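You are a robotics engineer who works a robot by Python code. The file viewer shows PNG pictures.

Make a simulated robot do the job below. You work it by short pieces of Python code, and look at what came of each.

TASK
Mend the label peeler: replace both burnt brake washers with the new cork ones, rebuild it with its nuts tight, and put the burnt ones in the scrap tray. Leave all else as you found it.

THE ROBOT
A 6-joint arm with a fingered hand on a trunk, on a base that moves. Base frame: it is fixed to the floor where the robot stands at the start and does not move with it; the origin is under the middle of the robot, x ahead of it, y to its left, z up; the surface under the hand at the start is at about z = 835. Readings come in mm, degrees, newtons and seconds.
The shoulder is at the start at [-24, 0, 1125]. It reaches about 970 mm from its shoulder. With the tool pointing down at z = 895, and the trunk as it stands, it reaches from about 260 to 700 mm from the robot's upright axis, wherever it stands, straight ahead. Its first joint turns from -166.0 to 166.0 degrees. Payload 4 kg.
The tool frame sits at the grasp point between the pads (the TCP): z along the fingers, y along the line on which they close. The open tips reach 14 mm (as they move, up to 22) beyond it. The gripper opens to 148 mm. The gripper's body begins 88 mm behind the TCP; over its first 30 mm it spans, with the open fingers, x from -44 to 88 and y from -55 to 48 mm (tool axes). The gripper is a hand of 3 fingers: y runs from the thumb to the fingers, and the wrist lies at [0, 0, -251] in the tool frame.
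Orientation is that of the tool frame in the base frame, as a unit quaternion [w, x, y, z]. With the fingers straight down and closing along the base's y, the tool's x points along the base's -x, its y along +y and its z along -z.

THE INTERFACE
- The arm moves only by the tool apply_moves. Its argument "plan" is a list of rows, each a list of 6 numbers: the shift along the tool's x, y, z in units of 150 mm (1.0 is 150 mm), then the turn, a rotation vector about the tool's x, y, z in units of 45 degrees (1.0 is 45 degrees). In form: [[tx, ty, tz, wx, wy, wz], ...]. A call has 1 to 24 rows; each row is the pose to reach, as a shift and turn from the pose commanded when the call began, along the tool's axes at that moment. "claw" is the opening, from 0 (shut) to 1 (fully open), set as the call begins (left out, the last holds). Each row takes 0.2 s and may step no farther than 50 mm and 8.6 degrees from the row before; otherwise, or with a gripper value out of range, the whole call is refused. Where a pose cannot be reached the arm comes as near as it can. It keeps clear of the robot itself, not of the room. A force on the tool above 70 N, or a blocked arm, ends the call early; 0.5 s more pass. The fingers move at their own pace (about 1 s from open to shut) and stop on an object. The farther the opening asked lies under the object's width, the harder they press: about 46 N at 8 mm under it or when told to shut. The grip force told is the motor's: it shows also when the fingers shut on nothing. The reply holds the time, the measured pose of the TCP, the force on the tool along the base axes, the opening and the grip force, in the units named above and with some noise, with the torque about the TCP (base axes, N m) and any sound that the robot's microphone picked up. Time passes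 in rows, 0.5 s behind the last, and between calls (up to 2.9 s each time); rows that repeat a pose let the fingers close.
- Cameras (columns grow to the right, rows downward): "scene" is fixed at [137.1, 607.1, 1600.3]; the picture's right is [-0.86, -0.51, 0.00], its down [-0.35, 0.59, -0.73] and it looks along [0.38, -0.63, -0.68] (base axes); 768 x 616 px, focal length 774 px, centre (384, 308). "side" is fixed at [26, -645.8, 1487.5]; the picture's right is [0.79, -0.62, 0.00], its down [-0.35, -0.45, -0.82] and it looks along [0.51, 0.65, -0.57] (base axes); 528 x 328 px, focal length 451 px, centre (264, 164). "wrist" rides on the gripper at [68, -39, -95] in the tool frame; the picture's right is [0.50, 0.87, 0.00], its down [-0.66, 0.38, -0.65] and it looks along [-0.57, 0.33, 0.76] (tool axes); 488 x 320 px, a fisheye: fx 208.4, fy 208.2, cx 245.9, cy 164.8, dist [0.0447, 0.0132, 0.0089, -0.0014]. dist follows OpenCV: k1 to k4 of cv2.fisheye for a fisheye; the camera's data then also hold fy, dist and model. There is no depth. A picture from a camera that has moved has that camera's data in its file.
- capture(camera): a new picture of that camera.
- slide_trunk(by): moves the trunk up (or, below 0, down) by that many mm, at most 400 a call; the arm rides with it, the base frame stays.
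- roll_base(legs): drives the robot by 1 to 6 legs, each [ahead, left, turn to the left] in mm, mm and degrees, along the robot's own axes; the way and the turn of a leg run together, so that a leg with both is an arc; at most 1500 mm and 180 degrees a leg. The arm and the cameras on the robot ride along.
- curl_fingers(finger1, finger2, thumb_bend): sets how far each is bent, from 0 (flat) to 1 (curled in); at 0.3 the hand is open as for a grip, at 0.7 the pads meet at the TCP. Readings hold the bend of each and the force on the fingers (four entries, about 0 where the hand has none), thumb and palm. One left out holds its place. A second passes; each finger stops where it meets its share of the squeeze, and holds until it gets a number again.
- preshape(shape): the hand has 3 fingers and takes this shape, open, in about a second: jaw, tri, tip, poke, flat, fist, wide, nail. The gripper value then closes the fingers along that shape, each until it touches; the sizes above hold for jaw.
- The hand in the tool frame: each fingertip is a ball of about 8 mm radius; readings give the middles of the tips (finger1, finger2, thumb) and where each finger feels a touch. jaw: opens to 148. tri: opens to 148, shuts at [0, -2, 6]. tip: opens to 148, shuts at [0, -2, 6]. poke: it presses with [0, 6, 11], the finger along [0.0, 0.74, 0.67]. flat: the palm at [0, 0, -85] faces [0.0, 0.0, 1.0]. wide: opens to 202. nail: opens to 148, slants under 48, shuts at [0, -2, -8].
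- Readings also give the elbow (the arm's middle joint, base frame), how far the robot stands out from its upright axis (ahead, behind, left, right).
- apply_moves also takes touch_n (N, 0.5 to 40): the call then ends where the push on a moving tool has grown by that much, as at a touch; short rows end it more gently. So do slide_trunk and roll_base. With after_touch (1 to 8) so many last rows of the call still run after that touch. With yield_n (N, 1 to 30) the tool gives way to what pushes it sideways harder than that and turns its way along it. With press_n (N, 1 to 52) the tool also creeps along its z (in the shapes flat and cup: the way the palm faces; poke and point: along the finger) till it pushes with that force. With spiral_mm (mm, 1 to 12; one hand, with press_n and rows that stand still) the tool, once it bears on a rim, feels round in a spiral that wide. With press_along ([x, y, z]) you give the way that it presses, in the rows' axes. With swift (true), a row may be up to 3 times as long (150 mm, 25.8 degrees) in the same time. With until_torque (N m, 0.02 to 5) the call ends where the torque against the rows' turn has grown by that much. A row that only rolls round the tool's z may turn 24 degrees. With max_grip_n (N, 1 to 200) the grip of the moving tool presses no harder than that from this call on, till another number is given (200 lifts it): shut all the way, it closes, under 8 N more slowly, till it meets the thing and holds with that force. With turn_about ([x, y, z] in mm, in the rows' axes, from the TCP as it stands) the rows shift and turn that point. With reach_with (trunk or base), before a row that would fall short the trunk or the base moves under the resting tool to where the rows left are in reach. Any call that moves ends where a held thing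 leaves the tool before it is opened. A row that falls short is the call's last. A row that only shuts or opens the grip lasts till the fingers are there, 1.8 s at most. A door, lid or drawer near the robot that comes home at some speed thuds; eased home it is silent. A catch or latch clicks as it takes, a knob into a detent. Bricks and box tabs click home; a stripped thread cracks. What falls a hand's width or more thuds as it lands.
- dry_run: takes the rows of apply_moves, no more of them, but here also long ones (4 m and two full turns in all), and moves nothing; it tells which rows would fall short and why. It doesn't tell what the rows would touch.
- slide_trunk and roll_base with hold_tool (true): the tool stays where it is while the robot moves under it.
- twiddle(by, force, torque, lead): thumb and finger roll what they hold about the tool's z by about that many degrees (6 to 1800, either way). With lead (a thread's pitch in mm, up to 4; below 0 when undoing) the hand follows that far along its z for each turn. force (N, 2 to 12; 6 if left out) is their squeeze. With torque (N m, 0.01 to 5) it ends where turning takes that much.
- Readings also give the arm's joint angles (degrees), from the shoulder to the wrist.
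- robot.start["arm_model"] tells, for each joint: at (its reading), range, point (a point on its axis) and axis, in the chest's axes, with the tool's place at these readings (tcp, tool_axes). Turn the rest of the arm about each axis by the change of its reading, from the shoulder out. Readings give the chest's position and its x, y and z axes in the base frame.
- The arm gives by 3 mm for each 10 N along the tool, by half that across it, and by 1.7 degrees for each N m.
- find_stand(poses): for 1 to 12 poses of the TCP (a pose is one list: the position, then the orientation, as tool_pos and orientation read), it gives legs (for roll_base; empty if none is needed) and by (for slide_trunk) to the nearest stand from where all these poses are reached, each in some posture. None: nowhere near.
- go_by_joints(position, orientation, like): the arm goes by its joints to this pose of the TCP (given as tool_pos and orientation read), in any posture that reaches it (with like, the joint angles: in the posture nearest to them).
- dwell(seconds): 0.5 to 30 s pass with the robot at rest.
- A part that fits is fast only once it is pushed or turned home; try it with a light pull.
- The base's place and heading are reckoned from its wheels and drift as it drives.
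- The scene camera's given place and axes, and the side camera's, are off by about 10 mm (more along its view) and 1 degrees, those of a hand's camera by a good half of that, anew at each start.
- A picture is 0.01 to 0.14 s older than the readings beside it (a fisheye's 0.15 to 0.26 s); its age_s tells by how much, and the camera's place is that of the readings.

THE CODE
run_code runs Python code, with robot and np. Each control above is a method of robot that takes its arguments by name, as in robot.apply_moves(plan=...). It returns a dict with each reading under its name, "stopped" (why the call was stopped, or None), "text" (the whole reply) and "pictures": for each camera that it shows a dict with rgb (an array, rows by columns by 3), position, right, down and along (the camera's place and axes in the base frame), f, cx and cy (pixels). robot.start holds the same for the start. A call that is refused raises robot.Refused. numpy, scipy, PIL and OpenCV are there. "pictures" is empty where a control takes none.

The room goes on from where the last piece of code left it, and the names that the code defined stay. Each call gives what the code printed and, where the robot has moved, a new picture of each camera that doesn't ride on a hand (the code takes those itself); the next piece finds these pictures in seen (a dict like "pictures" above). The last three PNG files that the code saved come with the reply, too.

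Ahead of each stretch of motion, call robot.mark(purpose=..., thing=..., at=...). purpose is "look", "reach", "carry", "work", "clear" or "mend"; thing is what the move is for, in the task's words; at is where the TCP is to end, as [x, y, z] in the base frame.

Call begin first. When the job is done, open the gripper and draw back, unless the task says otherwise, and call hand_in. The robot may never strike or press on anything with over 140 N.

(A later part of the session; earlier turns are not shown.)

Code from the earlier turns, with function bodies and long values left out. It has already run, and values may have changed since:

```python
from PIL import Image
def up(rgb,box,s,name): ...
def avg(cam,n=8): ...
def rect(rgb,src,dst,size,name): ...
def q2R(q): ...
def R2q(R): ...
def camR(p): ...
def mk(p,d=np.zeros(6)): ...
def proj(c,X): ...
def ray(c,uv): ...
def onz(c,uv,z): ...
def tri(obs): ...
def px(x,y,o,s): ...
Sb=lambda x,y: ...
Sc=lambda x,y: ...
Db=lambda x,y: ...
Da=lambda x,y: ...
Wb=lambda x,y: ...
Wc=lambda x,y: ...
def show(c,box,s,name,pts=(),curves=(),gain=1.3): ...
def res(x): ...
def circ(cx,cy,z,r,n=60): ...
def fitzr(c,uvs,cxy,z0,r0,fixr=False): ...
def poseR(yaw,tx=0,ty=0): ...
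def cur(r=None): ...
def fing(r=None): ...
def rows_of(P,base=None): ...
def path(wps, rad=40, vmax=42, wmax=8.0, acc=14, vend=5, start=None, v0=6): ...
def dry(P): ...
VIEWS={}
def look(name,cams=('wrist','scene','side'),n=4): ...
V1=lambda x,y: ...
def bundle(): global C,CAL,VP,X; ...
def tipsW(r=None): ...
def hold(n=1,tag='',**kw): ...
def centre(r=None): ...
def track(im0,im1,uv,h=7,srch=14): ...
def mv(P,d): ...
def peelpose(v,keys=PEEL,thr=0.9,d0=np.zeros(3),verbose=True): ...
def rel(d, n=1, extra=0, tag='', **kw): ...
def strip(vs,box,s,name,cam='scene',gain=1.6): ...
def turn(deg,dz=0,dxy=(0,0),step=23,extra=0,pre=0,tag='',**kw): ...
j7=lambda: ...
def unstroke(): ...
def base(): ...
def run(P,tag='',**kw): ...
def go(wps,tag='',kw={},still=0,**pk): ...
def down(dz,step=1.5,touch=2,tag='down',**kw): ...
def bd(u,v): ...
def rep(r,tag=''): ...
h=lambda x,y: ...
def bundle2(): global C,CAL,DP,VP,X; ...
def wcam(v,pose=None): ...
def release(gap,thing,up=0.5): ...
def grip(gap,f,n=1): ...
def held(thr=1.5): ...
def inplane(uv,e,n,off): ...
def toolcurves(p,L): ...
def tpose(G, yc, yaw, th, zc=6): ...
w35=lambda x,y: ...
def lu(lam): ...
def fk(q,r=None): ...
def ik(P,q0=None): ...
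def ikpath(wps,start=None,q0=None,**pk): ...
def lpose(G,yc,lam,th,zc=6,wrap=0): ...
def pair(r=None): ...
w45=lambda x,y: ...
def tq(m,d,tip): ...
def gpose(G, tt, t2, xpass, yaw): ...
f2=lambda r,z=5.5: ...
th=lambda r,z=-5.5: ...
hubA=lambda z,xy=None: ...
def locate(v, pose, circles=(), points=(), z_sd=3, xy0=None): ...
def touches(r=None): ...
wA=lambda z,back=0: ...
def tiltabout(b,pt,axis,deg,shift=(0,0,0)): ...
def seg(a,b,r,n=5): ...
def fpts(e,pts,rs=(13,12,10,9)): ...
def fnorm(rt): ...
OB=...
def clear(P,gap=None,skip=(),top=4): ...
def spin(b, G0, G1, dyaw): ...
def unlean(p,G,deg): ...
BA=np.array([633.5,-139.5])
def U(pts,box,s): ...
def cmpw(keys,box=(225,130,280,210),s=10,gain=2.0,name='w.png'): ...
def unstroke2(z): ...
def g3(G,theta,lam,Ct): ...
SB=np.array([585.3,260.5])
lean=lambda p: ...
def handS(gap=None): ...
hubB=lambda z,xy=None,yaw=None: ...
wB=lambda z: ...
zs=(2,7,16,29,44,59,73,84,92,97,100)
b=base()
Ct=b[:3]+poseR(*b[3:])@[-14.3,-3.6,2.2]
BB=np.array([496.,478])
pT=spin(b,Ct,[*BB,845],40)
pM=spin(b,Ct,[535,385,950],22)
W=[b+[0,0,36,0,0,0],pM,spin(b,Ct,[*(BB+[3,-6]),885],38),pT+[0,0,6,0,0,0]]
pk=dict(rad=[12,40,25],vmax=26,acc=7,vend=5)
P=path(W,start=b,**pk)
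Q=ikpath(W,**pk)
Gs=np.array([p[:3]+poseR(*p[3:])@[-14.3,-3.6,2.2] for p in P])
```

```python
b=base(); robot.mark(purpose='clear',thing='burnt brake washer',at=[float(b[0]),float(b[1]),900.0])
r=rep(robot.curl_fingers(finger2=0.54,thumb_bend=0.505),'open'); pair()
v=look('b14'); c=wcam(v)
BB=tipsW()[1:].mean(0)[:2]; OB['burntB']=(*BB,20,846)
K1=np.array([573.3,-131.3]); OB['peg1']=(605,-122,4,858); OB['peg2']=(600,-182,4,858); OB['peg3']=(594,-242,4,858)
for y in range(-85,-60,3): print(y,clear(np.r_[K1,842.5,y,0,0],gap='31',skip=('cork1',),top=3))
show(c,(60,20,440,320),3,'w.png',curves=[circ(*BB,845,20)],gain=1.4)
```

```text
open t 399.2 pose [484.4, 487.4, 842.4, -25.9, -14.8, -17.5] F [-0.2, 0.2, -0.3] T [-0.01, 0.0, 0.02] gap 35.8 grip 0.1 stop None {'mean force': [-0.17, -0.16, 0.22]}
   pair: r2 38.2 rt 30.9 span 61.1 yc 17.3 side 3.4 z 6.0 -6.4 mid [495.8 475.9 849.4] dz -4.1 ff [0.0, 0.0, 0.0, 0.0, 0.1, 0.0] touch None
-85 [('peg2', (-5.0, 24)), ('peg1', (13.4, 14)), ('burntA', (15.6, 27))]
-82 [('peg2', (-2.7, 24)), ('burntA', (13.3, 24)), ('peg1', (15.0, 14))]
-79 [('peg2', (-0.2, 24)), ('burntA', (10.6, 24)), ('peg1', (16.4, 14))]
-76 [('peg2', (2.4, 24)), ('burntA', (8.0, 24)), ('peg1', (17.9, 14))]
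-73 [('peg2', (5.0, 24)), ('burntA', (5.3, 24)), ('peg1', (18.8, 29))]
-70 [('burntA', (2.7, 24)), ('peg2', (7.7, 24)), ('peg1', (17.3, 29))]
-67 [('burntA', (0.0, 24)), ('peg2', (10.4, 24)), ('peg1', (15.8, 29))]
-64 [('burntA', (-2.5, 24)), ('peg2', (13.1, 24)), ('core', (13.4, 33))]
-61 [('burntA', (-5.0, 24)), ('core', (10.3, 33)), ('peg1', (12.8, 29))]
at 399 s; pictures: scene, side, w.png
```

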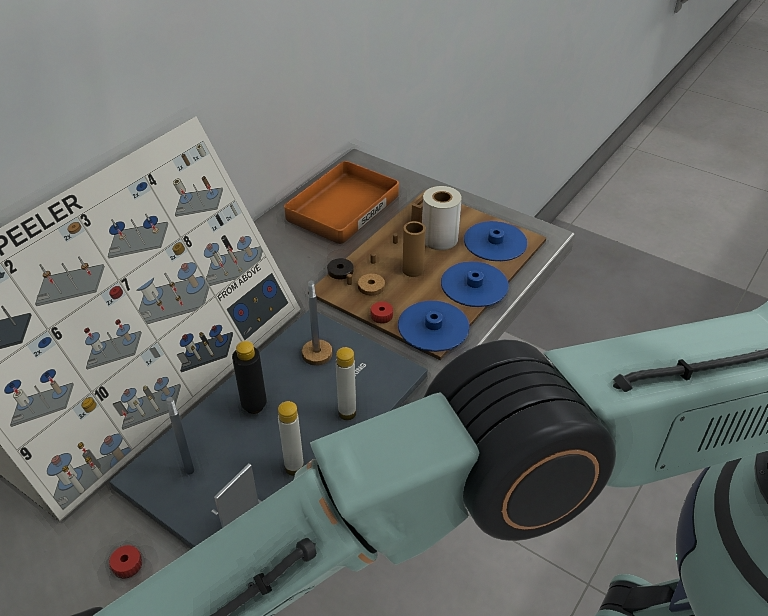

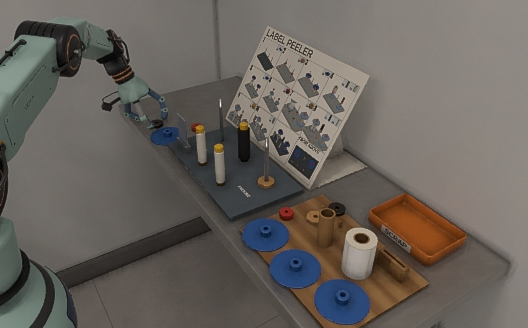

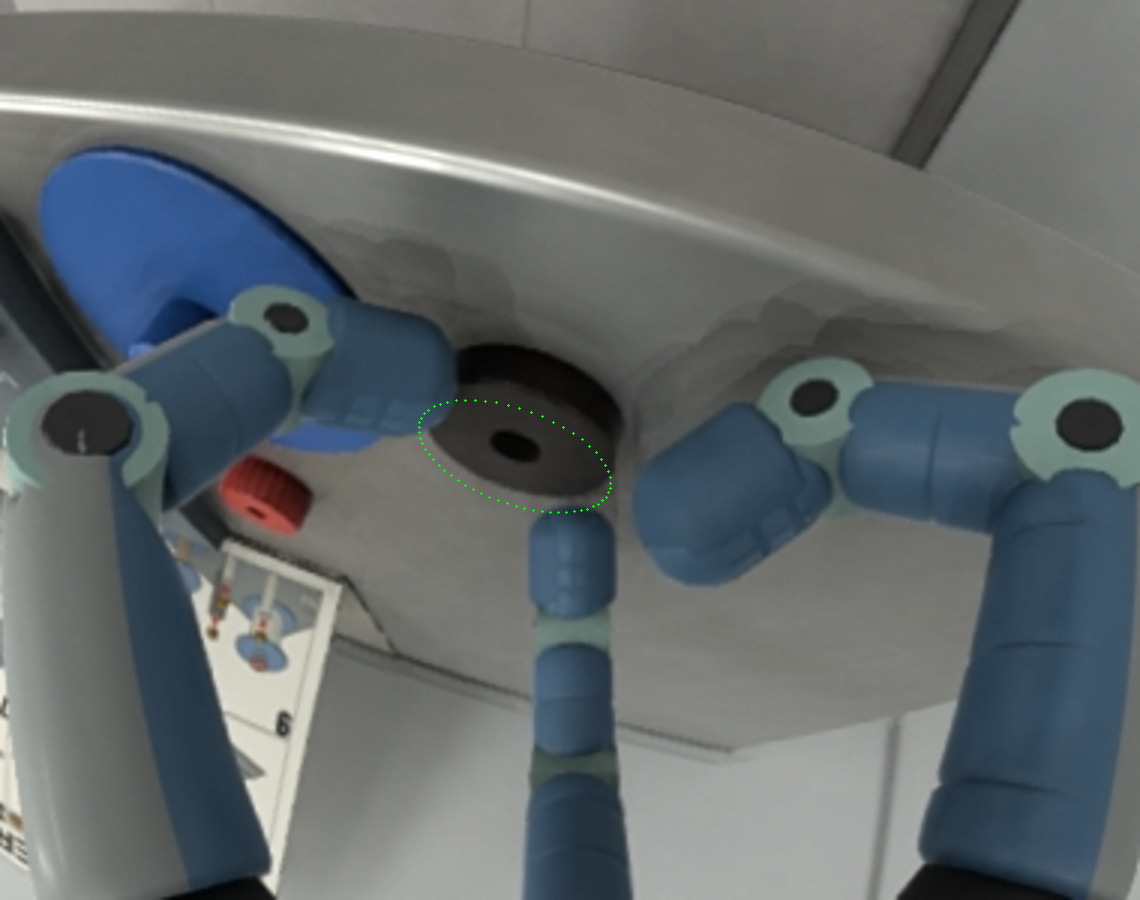

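```python
BB=np.array([494.,478.5]); OB['burntB']=(*BB,20,846)
b=base(); robot.mark(purpose='reach',thing='new cork washer',at=[*[float(x) for x in K1],843.0])
W=[np.r_[b[:2]+[0,-6],960,b[3:]],np.r_[515,330,1030,-40,-6,-8],np.r_[550,0,1030,-65,0,0],np.r_[K1,985,-73,0,0]]; pk=dict(rad=[60,80,70],vmax=46,acc=13,vend=6)
P=path(W,start=b,**pk); print(len(P),clear(P[2:],top=4)); Q=ikpath(W,**pk); print(Q[:,-1].max(),Q.min(0).round(),Q.max(0).round())
if Q[:,-1].max()<0.5:
    r=go(W,'reach',kw=dict(max_grip_n=60),**pk)
    r=rep(robot.preshape(shape='nail'),'nail'); fing()
    r=run([np.r_[K1,z,-73,0,0] for z in (983,978,970,959,945,929,913,898,886,878,874)],'down',claw=45/148); fing(); print(centre())
    v=look('k0'); c=wcam(v,base()); show(c,(100,40,420,290),3.6,'w.png',curves=[circ(*K1,851.5,20),circ(*K1,851.5,5.5,20),circ(605,-122,857,4,10),circ(600,-182,857,4,10),circ(*BA,851.5,20)],gain=1.3)
```

```text
20 [('spA', (38.4, 29)), ('spB', (48.5, 29)), ('r3', (58.8, 29)), ('burntB', (65.9, 29))]
1.1332303984090686e-09 [-52.  27.   0.  40. -31.  59. -31.   0.] [13. 69.  0. 84.  2. 73. -1.  0.]
reach n=20 t 403.6 pose [576.5, -132.2, 981.7, -72.9, 0.1, 0.1] F [0.0, -0.2, -0.3] T [0.04, -0.01, 0.0] gap 41.3 grip 0.0 stop None 
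nail t 404.5 pose [576.5, -131.7, 982.1, -72.9, -0.1, 0.1] F [0.6, -0.6, 0.4] T [0.01, -0.02, 0.01] gap 141.0 grip 0.1 stop None 
   bend [0.32, 0.32, 0.32] ff [0.1, 0.1, 0.0, 0.0, 0.0, 0.1] tips [[67.2, 38.4, 7.2], [-68.2, 40.4, 7.2], [0.1, -80.7, 6.9]] j [12.8, 37.6, 0.0, 73.2, 1.8, 61.9, -30.6]
down t 407.2 pose [574.1, -132.5, 871.7, -72.9, 0.1, 0.1] F [0.3, -0.9, 0.7] T [-0.01, 0.01, 0.04] gap 47.3 grip 0.0 stop None 
   bend [0.62, 0.62, 0.5] ff [0.1, 0.0, 0.0, 0.1, 0.0, 0.0] tips [[25.2, 14.0, -7.2], [-26.3, 15.2, -9.6], [-0.5, -31.8, -7.8]] j [12.5, 46.3, 0.0, 76.5, 2.0, 49.9, -30.8]
[ 573.   -133.82  879.9    30.35]
at 407 s; pictures: scene, side, w.png
```

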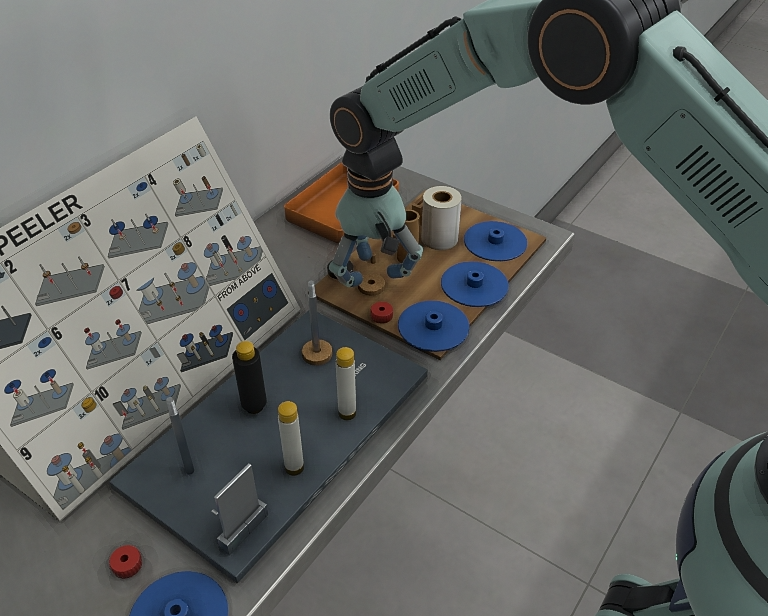

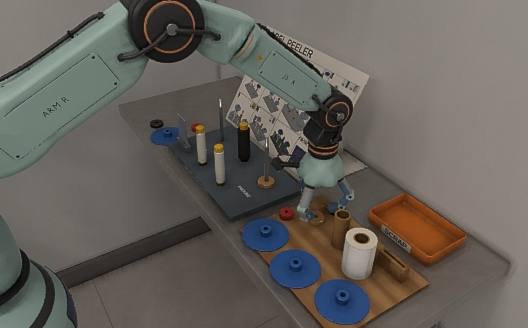

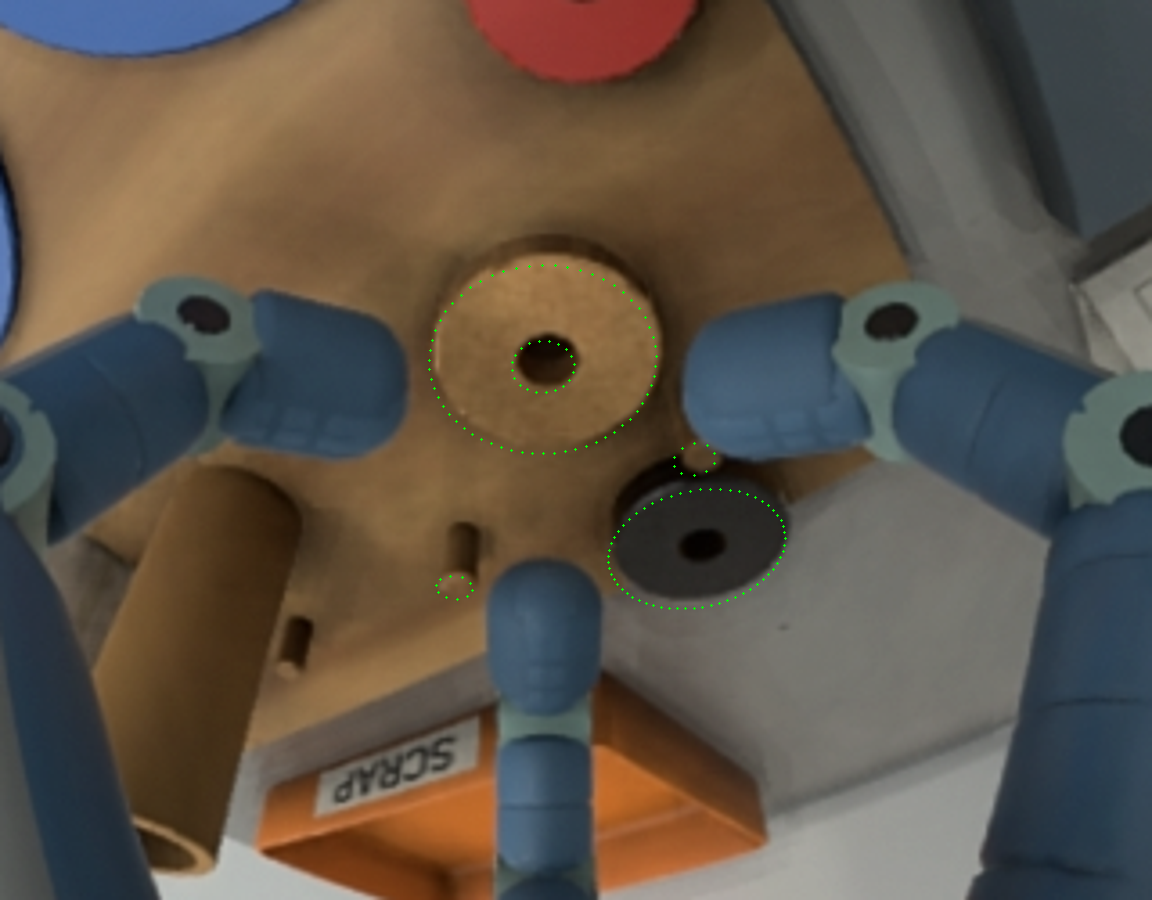

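```python
T=K1+[0.3,0.7]; b=base()
r=run([np.r_[T,z,b[3:]] for z in (868,863,858,853,849,846.5,845,843.8,842.7,841.6,840.6)],'down',touch_n=2.8); fing(); touches(); print(centre())
if cur()[2]<844.5:
    b=base()
    if r['contact_force'][2]<1.5: r=run([b+[0,0,-0.7,0,0,0]],'seat')
    r=grip(29,8); touches()
v=look('k1'); cmpw(['c2','k1'],box=(190,110,320,230),s=5,gain=1.4)
```

```text
down t 410.0 pose [574.7, -130.8, 843.8, -72.9, -0.1, -0.1] F [-0.2, -0.7, 3.0] T [0.0, -0.07, 0.01] gap 36.8 grip 12.6 stop stopped in row 11: the force on the tool changed by as much as was asked; the commanded pose now lies on the row's line, as far along as the tool got {'stopped in row 11': "the force on the tool changed by as much as was asked; the commanded pose now lies on the row's line, as far along as the tool got"}
   bend [0.67, 0.67, 0.53] ff [7.5, 8.0, 0.0, 0.0, 7.7, 0.0] tips [[20.5, 12.1, -9.4], [-20.4, 12.2, -9.9], [0.1, -26.6, -8.7]] j [12.3, 49.1, 0.0, 76.2, 2.1, 47.3, -30.7]
    f1 touch world [ 575.6 -112.4  848.7] rel tip [-4.6 -4.8 -4.5]
    f2 touch world [ 585.3 -145.5  848. ] rel tip [-7.   1.2 -5.7]
    th touch world [ 554.6 -137.3  851.8] rel tip [ 5.4  1.2 -0.7]
[ 572.93 -131.31  853.13   24.77]
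grip t 410.5 pose [574.7, -130.8, 843.8, -72.9, -0.1, -0.1] F [-0.2, -0.1, 2.5] T [-0.04, -0.04, -0.02] gap 35.8 grip 8.4 stop None {'mean force': [-0.3, -0.16, 2.32]}
   bend [0.67, 0.67, 0.52] ff [4.7, 5.2, 0.0, 0.1, 5.1, 0.0] tips [[20.5, 12.1, -9.4], [-20.4, 12.2, -9.9], [0.1, -26.6, -8.7]] j [12.3, 49.1, 0.0, 76.2, 2.1, 47.3, -30.7]
   centre [ 572.93 -131.31  853.13   24.77]
    f1 touch world [ 576.4 -113.   849.2] rel tip [-3.8 -5.4 -4. ]
    f2 touch world [ 585.6 -145.3  848.6] rel tip [-6.7  1.4 -5.1]
    th touch world [ 555.5 -136.7  851.4] rel tip [ 6.2  1.8 -1.1]
at 411 s; pictures: scene, side, w.png
```

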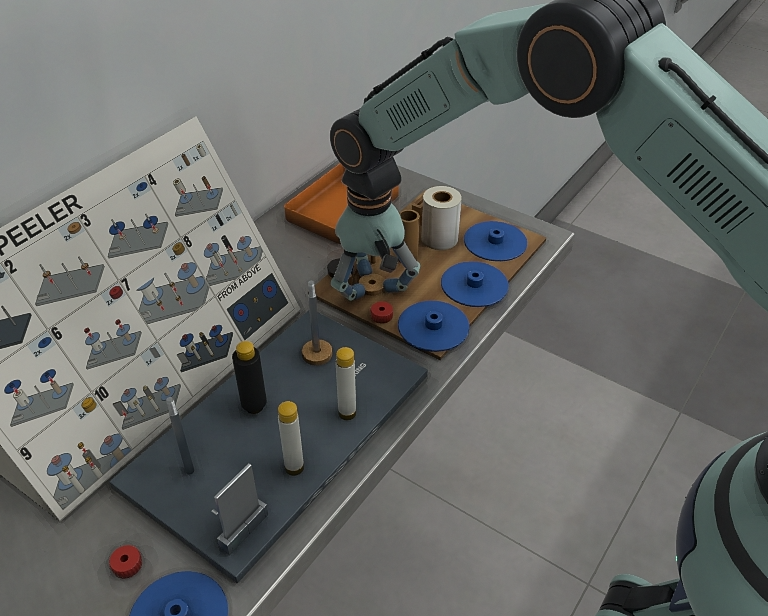

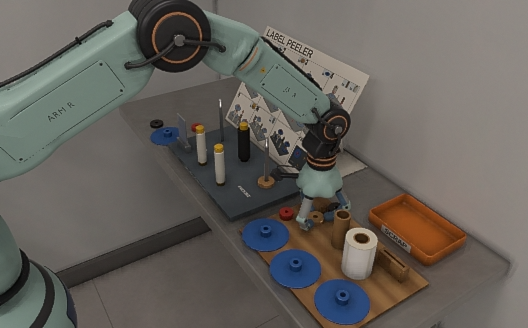

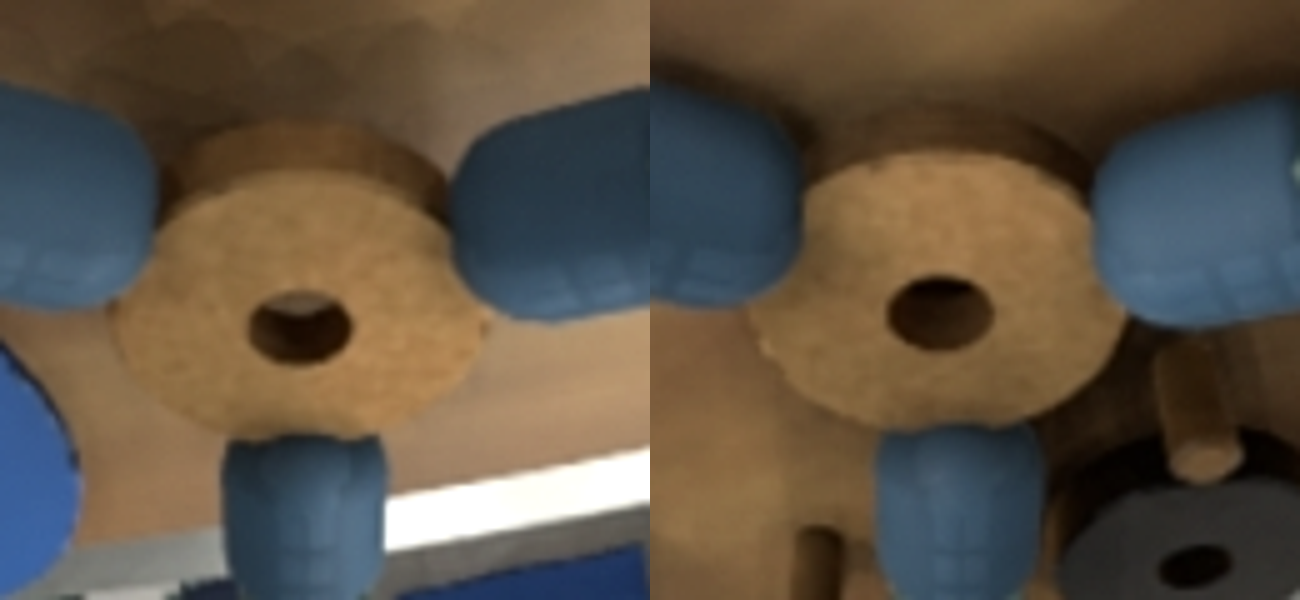

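```python
b=base(); robot.mark(purpose='carry',thing='new cork washer',at=[*[float(x) for x in SB],898.0])
r=run([b+[0,0,z,0,0,0] for z in (2.5,7,14,21)],'lift'); fing(); touches(); print(centre())
v=look('k2'); cmpw(['c2','k2'],box=(190,110,320,230),s=5,gain=1.4)
```

```text
lift t 411.8 pose [574.2, -133.1, 863.4, -72.9, 0.1, 0.1] F [0.5, -0.4, 0.3] T [-0.01, 0.0, 0.0] gap 35.4 grip 7.4 stop None 
   bend [0.67, 0.67, 0.52] ff [4.1, 4.4, 0.0, 0.0, 5.1, 0.1] tips [[20.5, 12.1, -9.4], [-19.7, 12.1, -9.1], [0.1, -26.6, -8.7]] j [12.5, 47.1, 0.0, 76.3, 2.1, 49.2, -30.9]
    f1 touch world [ 575.8 -114.9  869.5] rel tip [-3.9 -5.  -3.3]
    f2 touch world [ 585.7 -147.5  867.7] rel tip [-5.8  0.9 -4.8]
    th touch world [ 553.4 -139.3  871.7] rel tip [ 4.7  1.5 -0.4]
[ 572.16 -133.33  872.47   24.57]
at 412 s; pictures: scene, side, w.png
```

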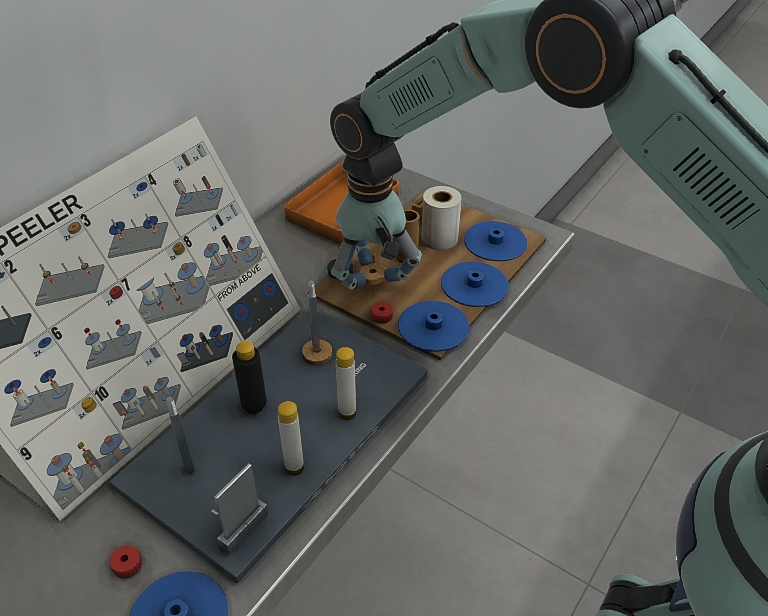

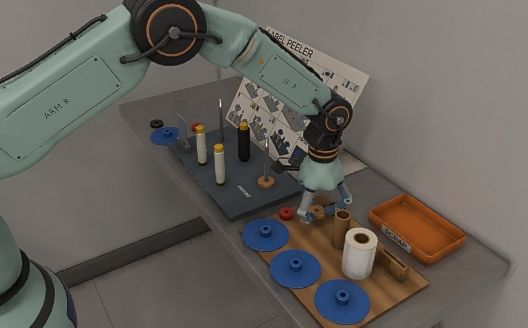

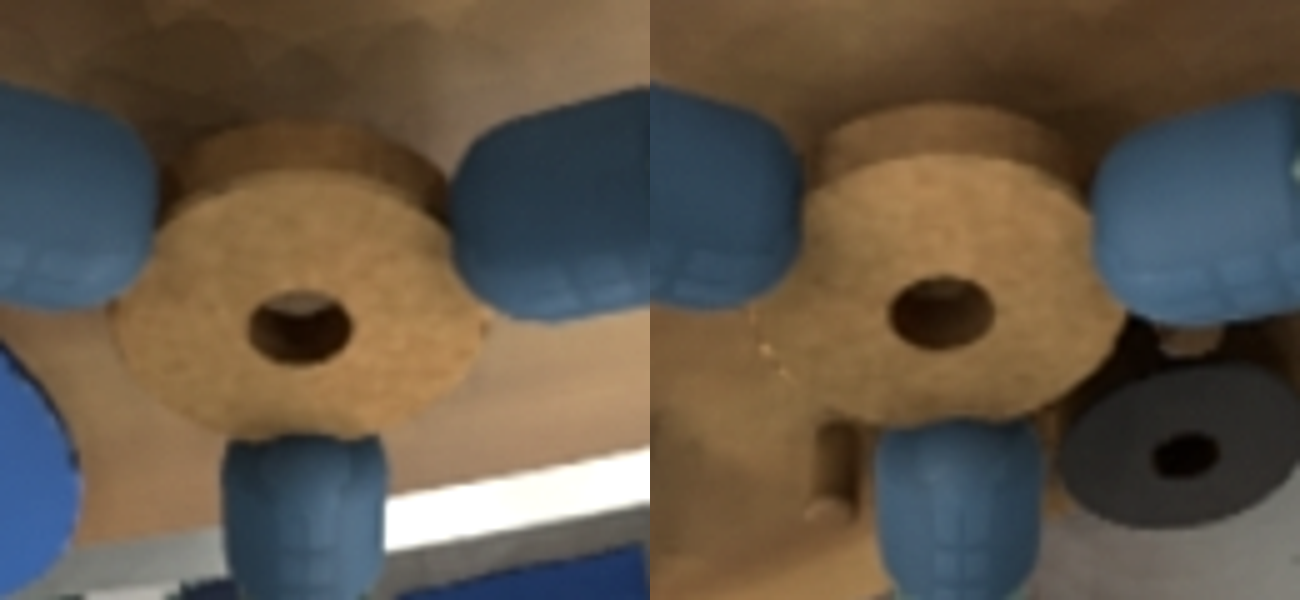

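```python
b=base(); robot.mark(purpose='mend',thing='new cork washer',at=[float(b[0]),float(b[1]),842.0])
r=run([b+[0,0,-z,0,0,0] for z in (5,12,17,19.5,21)],'down',touch_n=3)
b=base(); r=run([b],'open',claw=46/148,max_grip_n=10); fing()
r=down(4,step=1.0,touch=2.6); fing(); touches()
b=base()
if r['contact_force'][2]<2: r=run([b+[0,0,-0.8,0,0,0]],'seat'); touches()
r=grip(29,8); touches()
v=look('k3'); cmpw(['c2','k3'],box=(190,110,320,230),s=5,gain=1.4)
```

```text
down t 413.1 pose [573.9, -131.5, 843.6, -72.9, -0.1, -0.1] F [1.1, 0.7, 3.0] T [-0.04, -0.04, 0.04] gap 35.6 grip 8.1 stop None 
open t 414.2 pose [574.2, -131.9, 843.7, -72.9, 0.1, 0.1] F [0.7, 0.0, -0.3] T [0.01, -0.01, -0.01] gap 47.1 grip 0.1 stop None {'mean force': [0.29, -0.03, 1.15]}
   bend [0.62, 0.62, 0.5] ff [0.0, 0.1, 0.1, 0.0, 0.0, 0.0] tips [[26.4, 15.6, -9.8], [-25.7, 14.0, -8.7], [0.1, -30.9, -8.1]] j [12.4, 49.1, 0.0, 76.3, 2.1, 47.3, -30.8]
down t 415.3 pose [574.2, -131.6, 843.7, -72.9, 0.0, 0.0] F [-0.1, 0.2, 0.9] T [0.03, -0.01, 0.0] gap 47.1 grip 0.1 stop stopped in row 3: the force on the tool changed by as much as was asked; the commanded pose now lies on the row's line, as far along as the tool got {'stopped in row 3': "the force on the tool changed by as much as was asked; the commanded pose now lies on the row's line, as far along as the tool got"}
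   bend [0.62, 0.62, 0.5] ff [0.5, 0.2, 0.0, 0.0, 0.1, 0.0] tips [[26.2, 14.7, -8.3], [-27.1, 15.0, -8.1], [0.1, -30.9, -8.1]] j [12.4, 49.1, 0.0, 76.3, 2.1, 47.3, -30.8]
    f1 touch world [ 579.8 -105.7  843.6] rel tip [-0.7 -3.5 -8.4]
seat t 415.7 pose [574.3, -131.7, 843.4, -72.9, -0.1, -0.1] F [-0.8, -0.4, 4.4] T [0.04, -0.01, -0.01] gap 47.4 grip 0.0 stop None 
    f1 touch world [ 579.7 -106.   843. ] rel tip [-1.5 -3.4 -9.2]
    f2 touch world [ 594.3 -148.8  843.4] rel tip [-1.9  4.3 -9.1]
    th touch world [ 546.8 -140.5  843.4] rel tip [ 2.   0.2 -8.1]
grip t 416.4 pose [574.2, -131.7, 843.4, -72.9, -0.1, -0.1] F [0.2, -0.1, 4.0] T [0.03, 0.0, -0.01] gap 36.3 grip 2.6 stop None {'mean force': [-0.4, 0.15, 3.73]}
   bend [0.65, 0.65, 0.54] ff [3.5, 3.6, 0.0, 0.0, 3.3, 0.1] tips [[22.5, 13.5, -7.2], [-22.0, 13.2, -8.0], [0.0, -26.3, -7.4]] j [12.4, 49.1, 0.0, 76.2, 2.1, 47.2, -30.8]
   centre [ 573.86 -131.43  850.93   26.07]
    f1 touch world [ 577.9 -112.1  847.3] rel tip [-2.6 -5.9 -3.3]
    f2 touch world [ 588.4 -146.4  847.9] rel tip [-4.8  2.5 -3.5]
    th touch world [ 554.4 -138.4  848.8] rel tip [ 5.3  1.  -2. ]
at 416 s; pictures: scene, side, w.png
```

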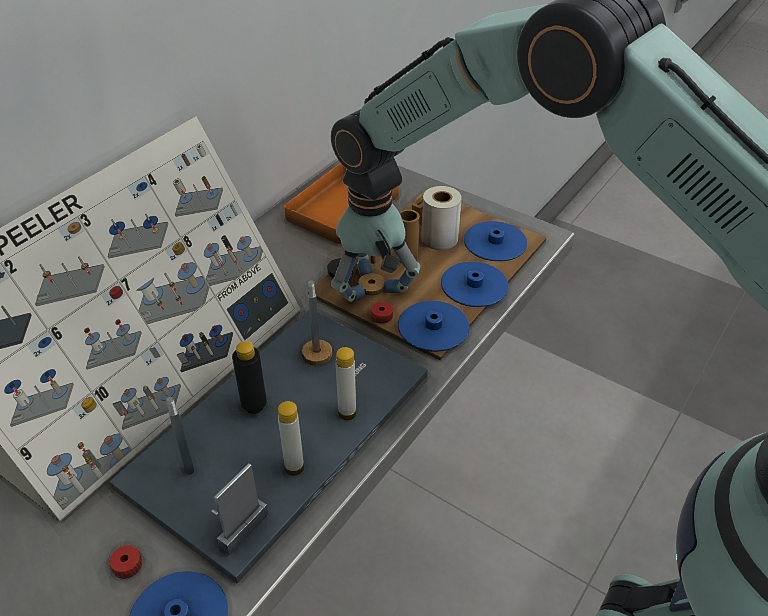

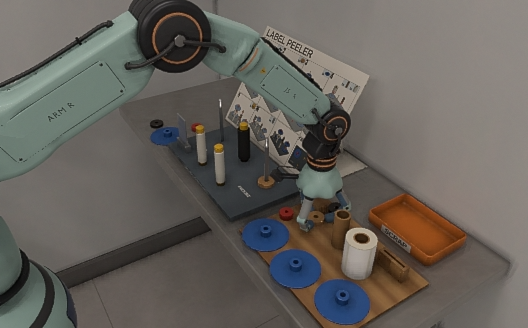

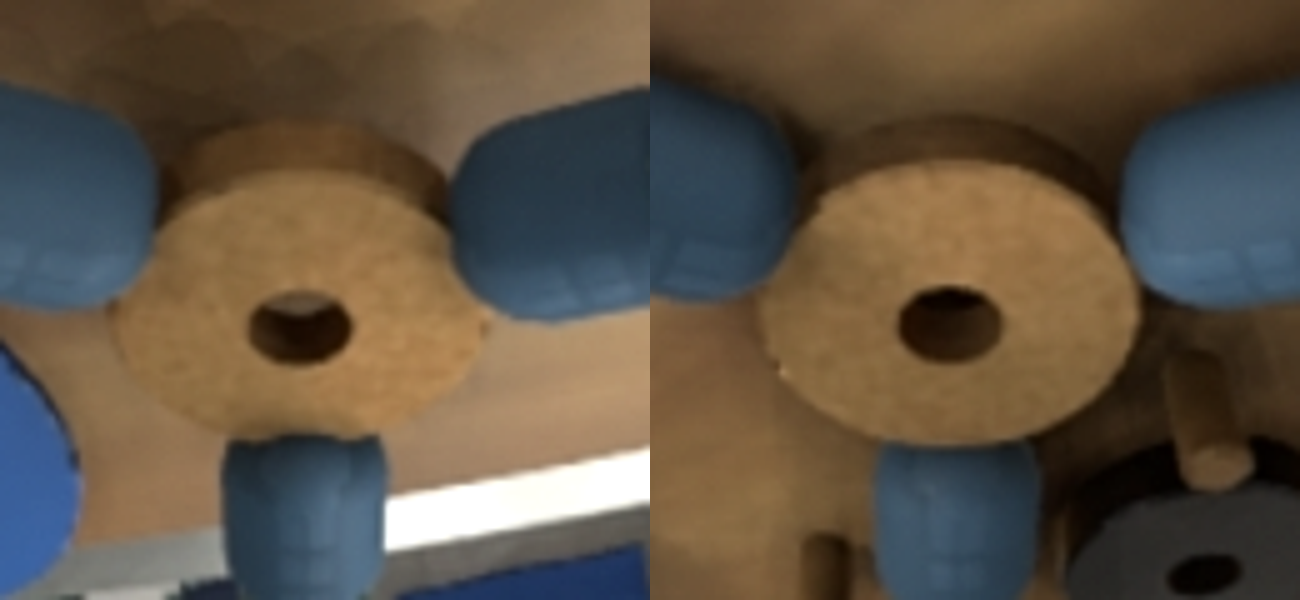

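```python
b=base(); robot.mark(purpose='carry',thing='new cork washer',at=[*[float(x) for x in SB],898.0])
r=run([b+[0,0,z,0,0,0] for z in (0,2,6,13,21)],'lift'); fing(); touches(); print(centre())
v=look('k4'); cmpw(['c2','k4'],box=(190,110,320,230),s=5,gain=1.4)
```

```text
lift t 417.8 pose [574.4, -132.1, 861.6, -72.9, -0.1, 0.1] F [0.0, 0.3, -0.6] T [0.02, -0.01, 0.01] gap 35.4 grip 7.5 stop None 
   bend [0.66, 0.67, 0.53] ff [4.9, 5.0, 0.0, 0.1, 5.4, 0.0] tips [[22.1, 12.0, -9.0], [-21.4, 12.0, -9.3], [0.0, -25.8, -9.6]] j [12.4, 47.2, 0.0, 76.6, 2.0, 48.8, -30.8]
    f1 touch world [ 576.5 -113.9  869.6] rel tip [-2.8 -6.4 -1. ]
    f2 touch world [ 587.  -145.9  871.1] rel tip [-5.1  3.1  0.2]
    th touch world [ 555.6 -137.9  870.5] rel tip [ 5.8  1.8 -0.7]
[ 573.69 -131.94  870.9    25.16]
at 418 s; pictures: scene, side, w.png
```

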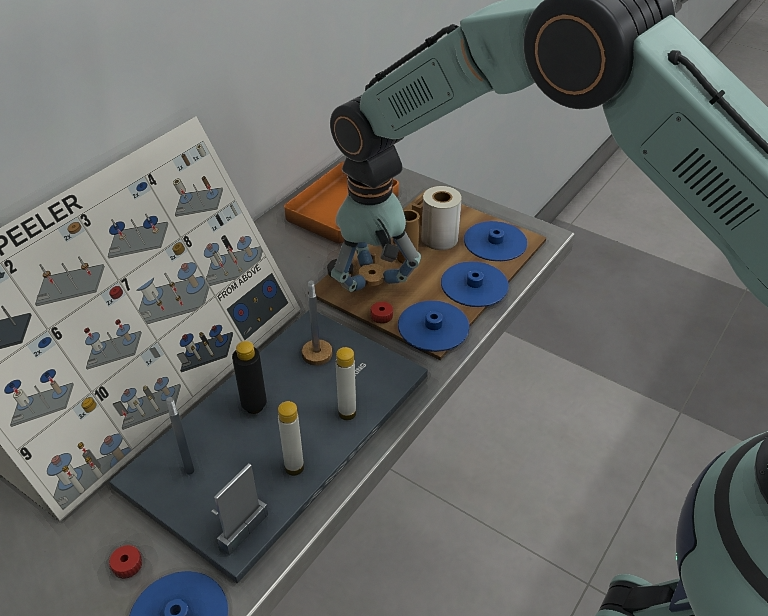

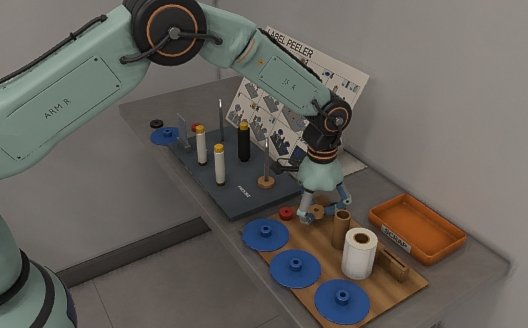

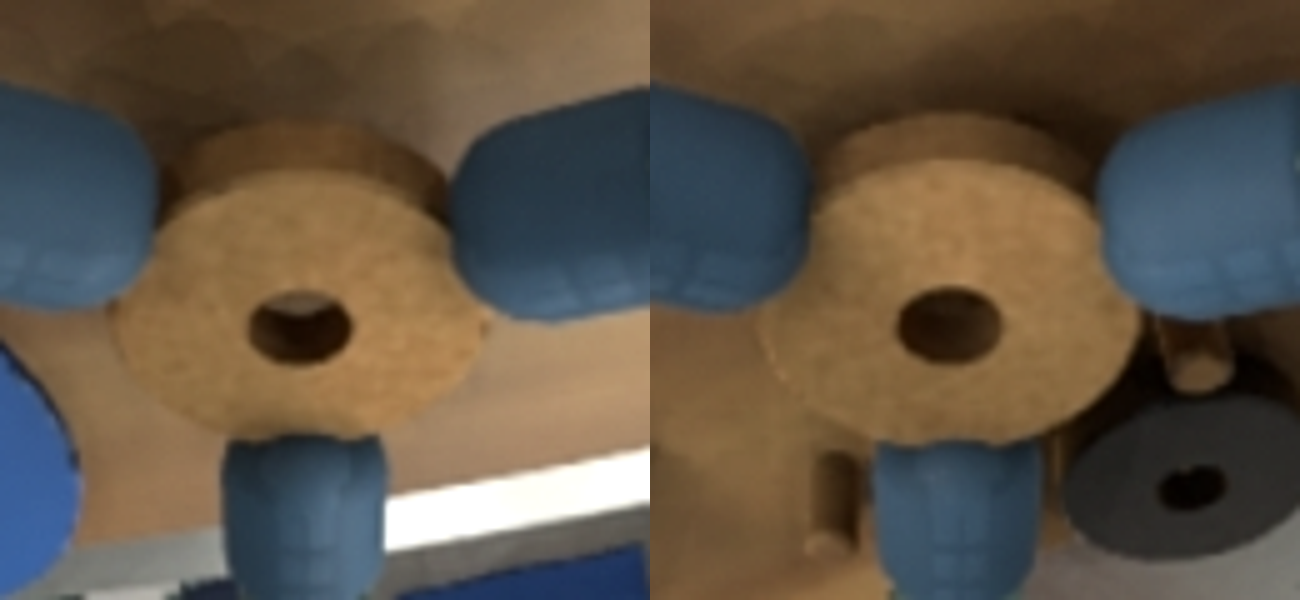

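```python
OB.pop('cork1'); b=base(); T=SB+[0.7,0.7]
W=[np.r_[b[:2]+[0,6],1025,b[3:]],np.r_[T+[-1,-20],1025,b[3:]],np.r_[T,1008,b[3:]]]; pk=dict(rad=[75,22],vmax=36,acc=10,vend=3)
P=path(W,start=b,**pk); print(len(P),clear(P[2:],gap='26',top=3)); Q=ikpath(W,**pk); print(Q[:,-1].max())
r=go(W,'carry',still=1,**pk); fing(); touches()
v=look('k5'); c=wcam(v,base()); p=base(); show(c,(190,70,320,220),7,'w.png',curves=[circ(*p[:2],p[2]+9,5.5,20),circ(*SB,978,4,16),circ(*SB,956.5,5,16),circ(*SB,850,5,16)],gain=1.3)
```

```text
19 [('core', (29.5, 39)), ('spB', (34.9, 44)), ('spA', (46.1, 44))]
8.329834599862806e-10
carry n=20 t 422.1 pose [586.5, 260.9, 1006.7, -72.9, -0.1, 0.1] F [0.5, -0.6, 0.4] T [0.0, 0.03, 0.03] gap 35.4 grip 8.2 stop None 
   bend [0.67, 0.67, 0.53] ff [4.8, 4.9, 0.0, 0.0, 5.9, 0.0] tips [[22.1, 12.0, -9.0], [-20.3, 10.1, -9.3], [0.0, -25.8, -9.6]] j [-23.9, 46.0, 0.0, 53.7, -3.3, 73.4, 7.5]
    f1 touch world [ 589.3  279.4 1014.1] rel tip [-2.2 -6.2 -1.6]
    f2 touch world [ 598.2  246.2 1014.7] rel tip [-3.9  1.7 -1.3]
    th touch world [ 567.8  254.  1015.9] rel tip [ 6.   0.7 -0.4]
at 422 s; pictures: scene, side, w.png
```

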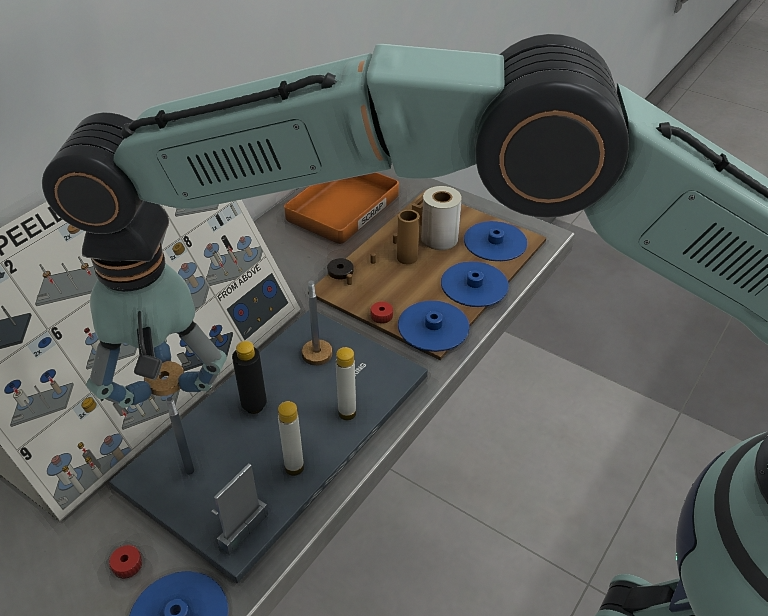

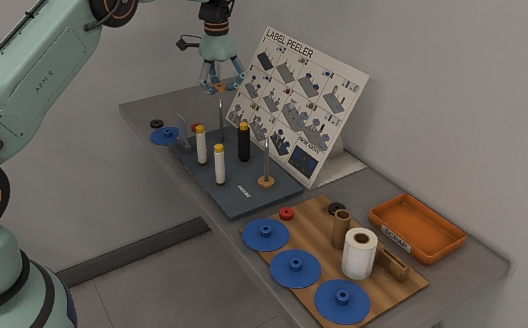

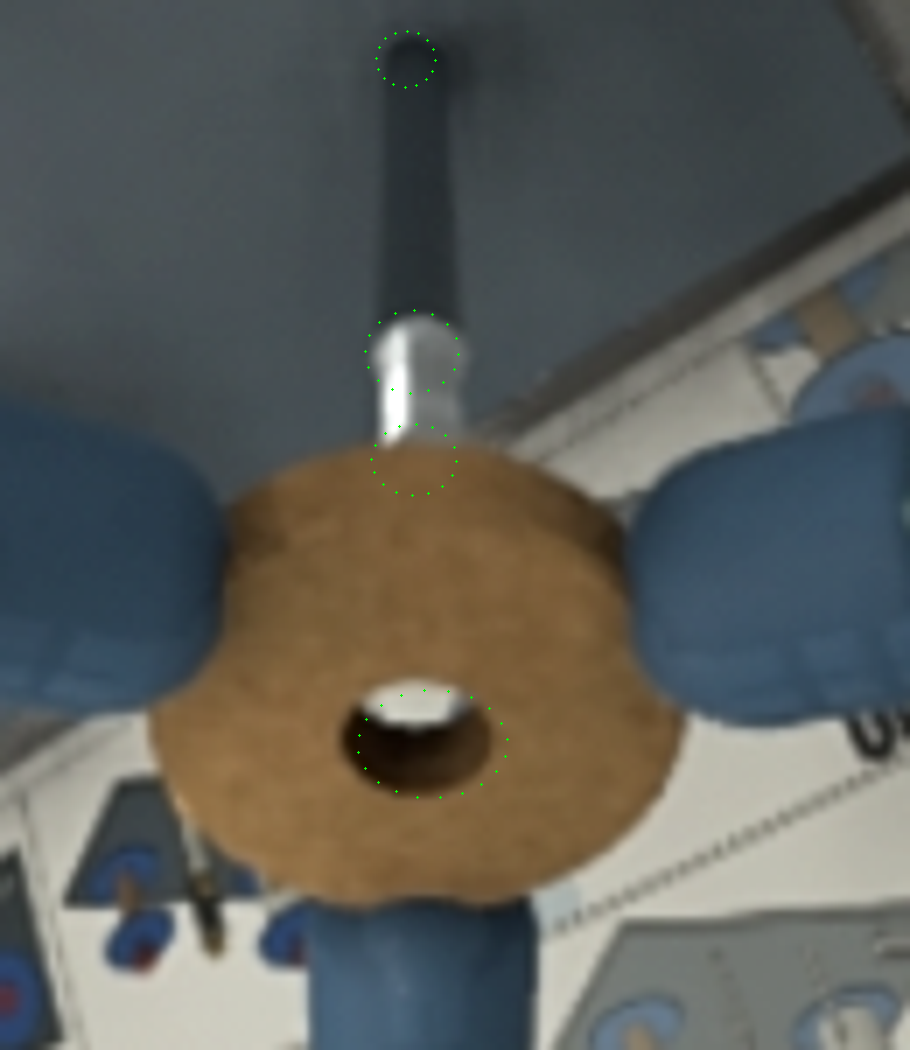

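```python
import inspect
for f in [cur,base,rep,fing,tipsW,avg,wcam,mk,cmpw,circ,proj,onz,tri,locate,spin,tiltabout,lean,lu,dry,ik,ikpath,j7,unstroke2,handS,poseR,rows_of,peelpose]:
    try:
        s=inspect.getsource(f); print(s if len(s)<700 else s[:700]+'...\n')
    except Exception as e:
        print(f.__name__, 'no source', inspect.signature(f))
v=look('c2a')
Image.fromarray(np.clip(v['scene']['rgb']*1.2,0,255).astype(np.uint8)).resize((1536,1232),Image.BICUBIC).save('s.png')
Image.fromarray(np.clip(v['side']['rgb']*1.2,0,255).astype(np.uint8)).resize((1584,984),Image.BICUBIC).save('d.png')
Image.fromarray(np.clip(v['wrist']['rgb']*1.2,0,255).astype(np.uint8)).resize((1464,960),Image.BICUBIC).save('w.png')
print(list(VIEWS.keys()))
```

```text
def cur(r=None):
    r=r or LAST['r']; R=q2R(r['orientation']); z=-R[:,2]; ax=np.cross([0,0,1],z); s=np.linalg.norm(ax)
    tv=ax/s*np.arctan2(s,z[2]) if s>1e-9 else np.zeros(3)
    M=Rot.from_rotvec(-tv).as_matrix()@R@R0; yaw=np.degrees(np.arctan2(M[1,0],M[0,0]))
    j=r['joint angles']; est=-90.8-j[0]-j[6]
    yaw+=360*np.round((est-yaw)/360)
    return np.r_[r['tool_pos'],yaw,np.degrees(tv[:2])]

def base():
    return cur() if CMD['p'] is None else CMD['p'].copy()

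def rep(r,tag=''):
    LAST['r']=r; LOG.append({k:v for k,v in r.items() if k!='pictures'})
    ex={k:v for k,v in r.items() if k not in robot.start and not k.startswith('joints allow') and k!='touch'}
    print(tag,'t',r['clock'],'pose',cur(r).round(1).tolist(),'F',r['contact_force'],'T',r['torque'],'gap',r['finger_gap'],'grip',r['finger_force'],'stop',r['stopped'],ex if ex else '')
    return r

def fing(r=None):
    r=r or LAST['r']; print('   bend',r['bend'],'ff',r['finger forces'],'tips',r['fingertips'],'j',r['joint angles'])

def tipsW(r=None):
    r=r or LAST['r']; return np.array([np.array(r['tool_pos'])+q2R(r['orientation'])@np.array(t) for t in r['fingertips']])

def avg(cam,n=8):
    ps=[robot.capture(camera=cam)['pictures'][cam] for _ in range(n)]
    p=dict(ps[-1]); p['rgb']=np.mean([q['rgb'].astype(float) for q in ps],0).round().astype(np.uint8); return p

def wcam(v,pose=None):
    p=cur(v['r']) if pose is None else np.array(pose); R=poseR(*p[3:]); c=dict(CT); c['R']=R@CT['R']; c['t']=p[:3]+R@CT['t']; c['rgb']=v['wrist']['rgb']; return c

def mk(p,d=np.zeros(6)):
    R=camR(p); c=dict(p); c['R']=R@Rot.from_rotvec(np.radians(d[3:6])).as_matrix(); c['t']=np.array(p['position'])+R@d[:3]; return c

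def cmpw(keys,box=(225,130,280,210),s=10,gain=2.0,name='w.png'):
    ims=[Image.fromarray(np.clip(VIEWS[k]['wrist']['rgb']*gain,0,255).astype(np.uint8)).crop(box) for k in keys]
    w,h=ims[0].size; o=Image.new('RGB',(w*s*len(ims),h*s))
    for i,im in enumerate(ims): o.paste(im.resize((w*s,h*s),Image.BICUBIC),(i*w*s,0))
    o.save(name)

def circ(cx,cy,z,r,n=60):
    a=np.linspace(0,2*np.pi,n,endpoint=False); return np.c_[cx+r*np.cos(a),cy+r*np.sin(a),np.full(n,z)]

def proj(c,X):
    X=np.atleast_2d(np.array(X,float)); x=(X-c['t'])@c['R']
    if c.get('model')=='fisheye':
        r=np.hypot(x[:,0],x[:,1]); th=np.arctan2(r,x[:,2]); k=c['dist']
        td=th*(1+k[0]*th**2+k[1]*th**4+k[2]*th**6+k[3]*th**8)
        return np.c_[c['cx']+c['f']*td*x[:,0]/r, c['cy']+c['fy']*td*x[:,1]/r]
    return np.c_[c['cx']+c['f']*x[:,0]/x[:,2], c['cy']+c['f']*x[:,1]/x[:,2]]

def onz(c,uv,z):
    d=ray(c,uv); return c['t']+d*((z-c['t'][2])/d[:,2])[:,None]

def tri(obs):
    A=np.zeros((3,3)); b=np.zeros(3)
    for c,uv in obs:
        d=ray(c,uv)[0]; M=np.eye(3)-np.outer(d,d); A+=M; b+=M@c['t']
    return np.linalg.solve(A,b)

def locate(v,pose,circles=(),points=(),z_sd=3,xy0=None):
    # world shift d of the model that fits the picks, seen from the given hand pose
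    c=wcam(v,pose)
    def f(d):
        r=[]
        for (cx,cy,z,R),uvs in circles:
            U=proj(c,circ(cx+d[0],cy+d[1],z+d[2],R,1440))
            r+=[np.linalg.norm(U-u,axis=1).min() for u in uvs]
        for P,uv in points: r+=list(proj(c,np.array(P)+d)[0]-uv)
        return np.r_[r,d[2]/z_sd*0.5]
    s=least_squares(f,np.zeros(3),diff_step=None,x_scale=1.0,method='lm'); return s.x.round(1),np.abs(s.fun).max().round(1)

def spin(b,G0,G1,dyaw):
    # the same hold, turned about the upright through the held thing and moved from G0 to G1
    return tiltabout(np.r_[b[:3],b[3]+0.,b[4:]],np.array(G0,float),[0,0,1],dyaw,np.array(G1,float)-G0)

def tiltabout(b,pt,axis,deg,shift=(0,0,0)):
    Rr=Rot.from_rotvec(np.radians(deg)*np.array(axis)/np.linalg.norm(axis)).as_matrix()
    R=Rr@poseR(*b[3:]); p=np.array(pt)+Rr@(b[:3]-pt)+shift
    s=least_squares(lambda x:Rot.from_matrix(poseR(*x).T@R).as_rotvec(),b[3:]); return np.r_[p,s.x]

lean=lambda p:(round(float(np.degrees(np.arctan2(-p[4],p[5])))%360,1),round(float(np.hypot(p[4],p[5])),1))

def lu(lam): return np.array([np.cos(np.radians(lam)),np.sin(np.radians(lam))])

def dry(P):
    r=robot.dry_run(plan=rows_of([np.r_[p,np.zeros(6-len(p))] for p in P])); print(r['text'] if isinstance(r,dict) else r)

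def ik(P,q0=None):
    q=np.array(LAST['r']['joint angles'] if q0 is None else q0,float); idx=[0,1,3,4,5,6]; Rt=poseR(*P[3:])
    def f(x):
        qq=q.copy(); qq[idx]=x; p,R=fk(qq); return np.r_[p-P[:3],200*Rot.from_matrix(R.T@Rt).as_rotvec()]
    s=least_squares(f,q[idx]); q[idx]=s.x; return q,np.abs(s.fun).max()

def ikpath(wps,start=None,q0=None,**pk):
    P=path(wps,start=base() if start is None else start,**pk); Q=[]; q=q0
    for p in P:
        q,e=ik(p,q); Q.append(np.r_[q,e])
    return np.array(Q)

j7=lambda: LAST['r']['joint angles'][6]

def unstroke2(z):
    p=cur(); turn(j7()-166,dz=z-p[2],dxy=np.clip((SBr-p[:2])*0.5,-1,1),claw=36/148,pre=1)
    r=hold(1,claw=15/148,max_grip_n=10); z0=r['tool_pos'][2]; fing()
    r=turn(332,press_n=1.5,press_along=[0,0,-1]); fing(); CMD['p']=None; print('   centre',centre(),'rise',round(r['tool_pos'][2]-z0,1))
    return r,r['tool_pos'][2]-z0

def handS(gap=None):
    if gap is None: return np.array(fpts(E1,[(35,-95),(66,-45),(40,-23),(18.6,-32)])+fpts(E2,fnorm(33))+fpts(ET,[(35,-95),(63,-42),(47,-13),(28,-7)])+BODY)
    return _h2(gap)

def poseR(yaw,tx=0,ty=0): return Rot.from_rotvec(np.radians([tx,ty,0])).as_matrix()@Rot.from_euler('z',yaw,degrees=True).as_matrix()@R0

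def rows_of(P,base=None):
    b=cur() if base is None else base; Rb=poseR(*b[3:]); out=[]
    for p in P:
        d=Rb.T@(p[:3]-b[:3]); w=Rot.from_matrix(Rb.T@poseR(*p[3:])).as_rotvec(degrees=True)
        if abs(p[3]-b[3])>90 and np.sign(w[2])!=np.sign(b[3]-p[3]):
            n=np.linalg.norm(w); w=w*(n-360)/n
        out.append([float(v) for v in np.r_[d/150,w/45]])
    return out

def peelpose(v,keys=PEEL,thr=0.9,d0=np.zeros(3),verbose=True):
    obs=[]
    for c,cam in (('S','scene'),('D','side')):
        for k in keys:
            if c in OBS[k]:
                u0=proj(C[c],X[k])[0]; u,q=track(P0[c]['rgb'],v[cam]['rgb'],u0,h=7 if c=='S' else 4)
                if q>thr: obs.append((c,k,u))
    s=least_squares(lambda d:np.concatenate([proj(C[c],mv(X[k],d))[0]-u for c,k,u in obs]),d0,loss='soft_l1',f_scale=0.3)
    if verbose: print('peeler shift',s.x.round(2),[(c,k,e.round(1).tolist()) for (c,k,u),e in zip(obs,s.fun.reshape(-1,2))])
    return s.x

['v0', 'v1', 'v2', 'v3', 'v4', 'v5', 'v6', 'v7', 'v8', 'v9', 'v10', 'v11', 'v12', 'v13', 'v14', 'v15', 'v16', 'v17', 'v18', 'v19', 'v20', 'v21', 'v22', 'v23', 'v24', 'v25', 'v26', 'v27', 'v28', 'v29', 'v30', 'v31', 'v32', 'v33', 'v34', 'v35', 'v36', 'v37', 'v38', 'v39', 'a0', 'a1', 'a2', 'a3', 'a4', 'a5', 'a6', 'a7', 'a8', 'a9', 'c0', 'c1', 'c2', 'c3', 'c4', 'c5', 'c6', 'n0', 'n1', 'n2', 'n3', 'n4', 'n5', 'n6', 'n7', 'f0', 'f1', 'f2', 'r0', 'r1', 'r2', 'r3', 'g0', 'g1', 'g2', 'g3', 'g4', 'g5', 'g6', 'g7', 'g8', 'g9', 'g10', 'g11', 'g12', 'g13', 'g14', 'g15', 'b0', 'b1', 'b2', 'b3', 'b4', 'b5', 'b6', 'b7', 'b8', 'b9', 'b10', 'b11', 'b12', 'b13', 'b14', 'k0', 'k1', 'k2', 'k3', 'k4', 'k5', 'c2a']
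at 422 s; pictures: s.png, d.png, w.png
```

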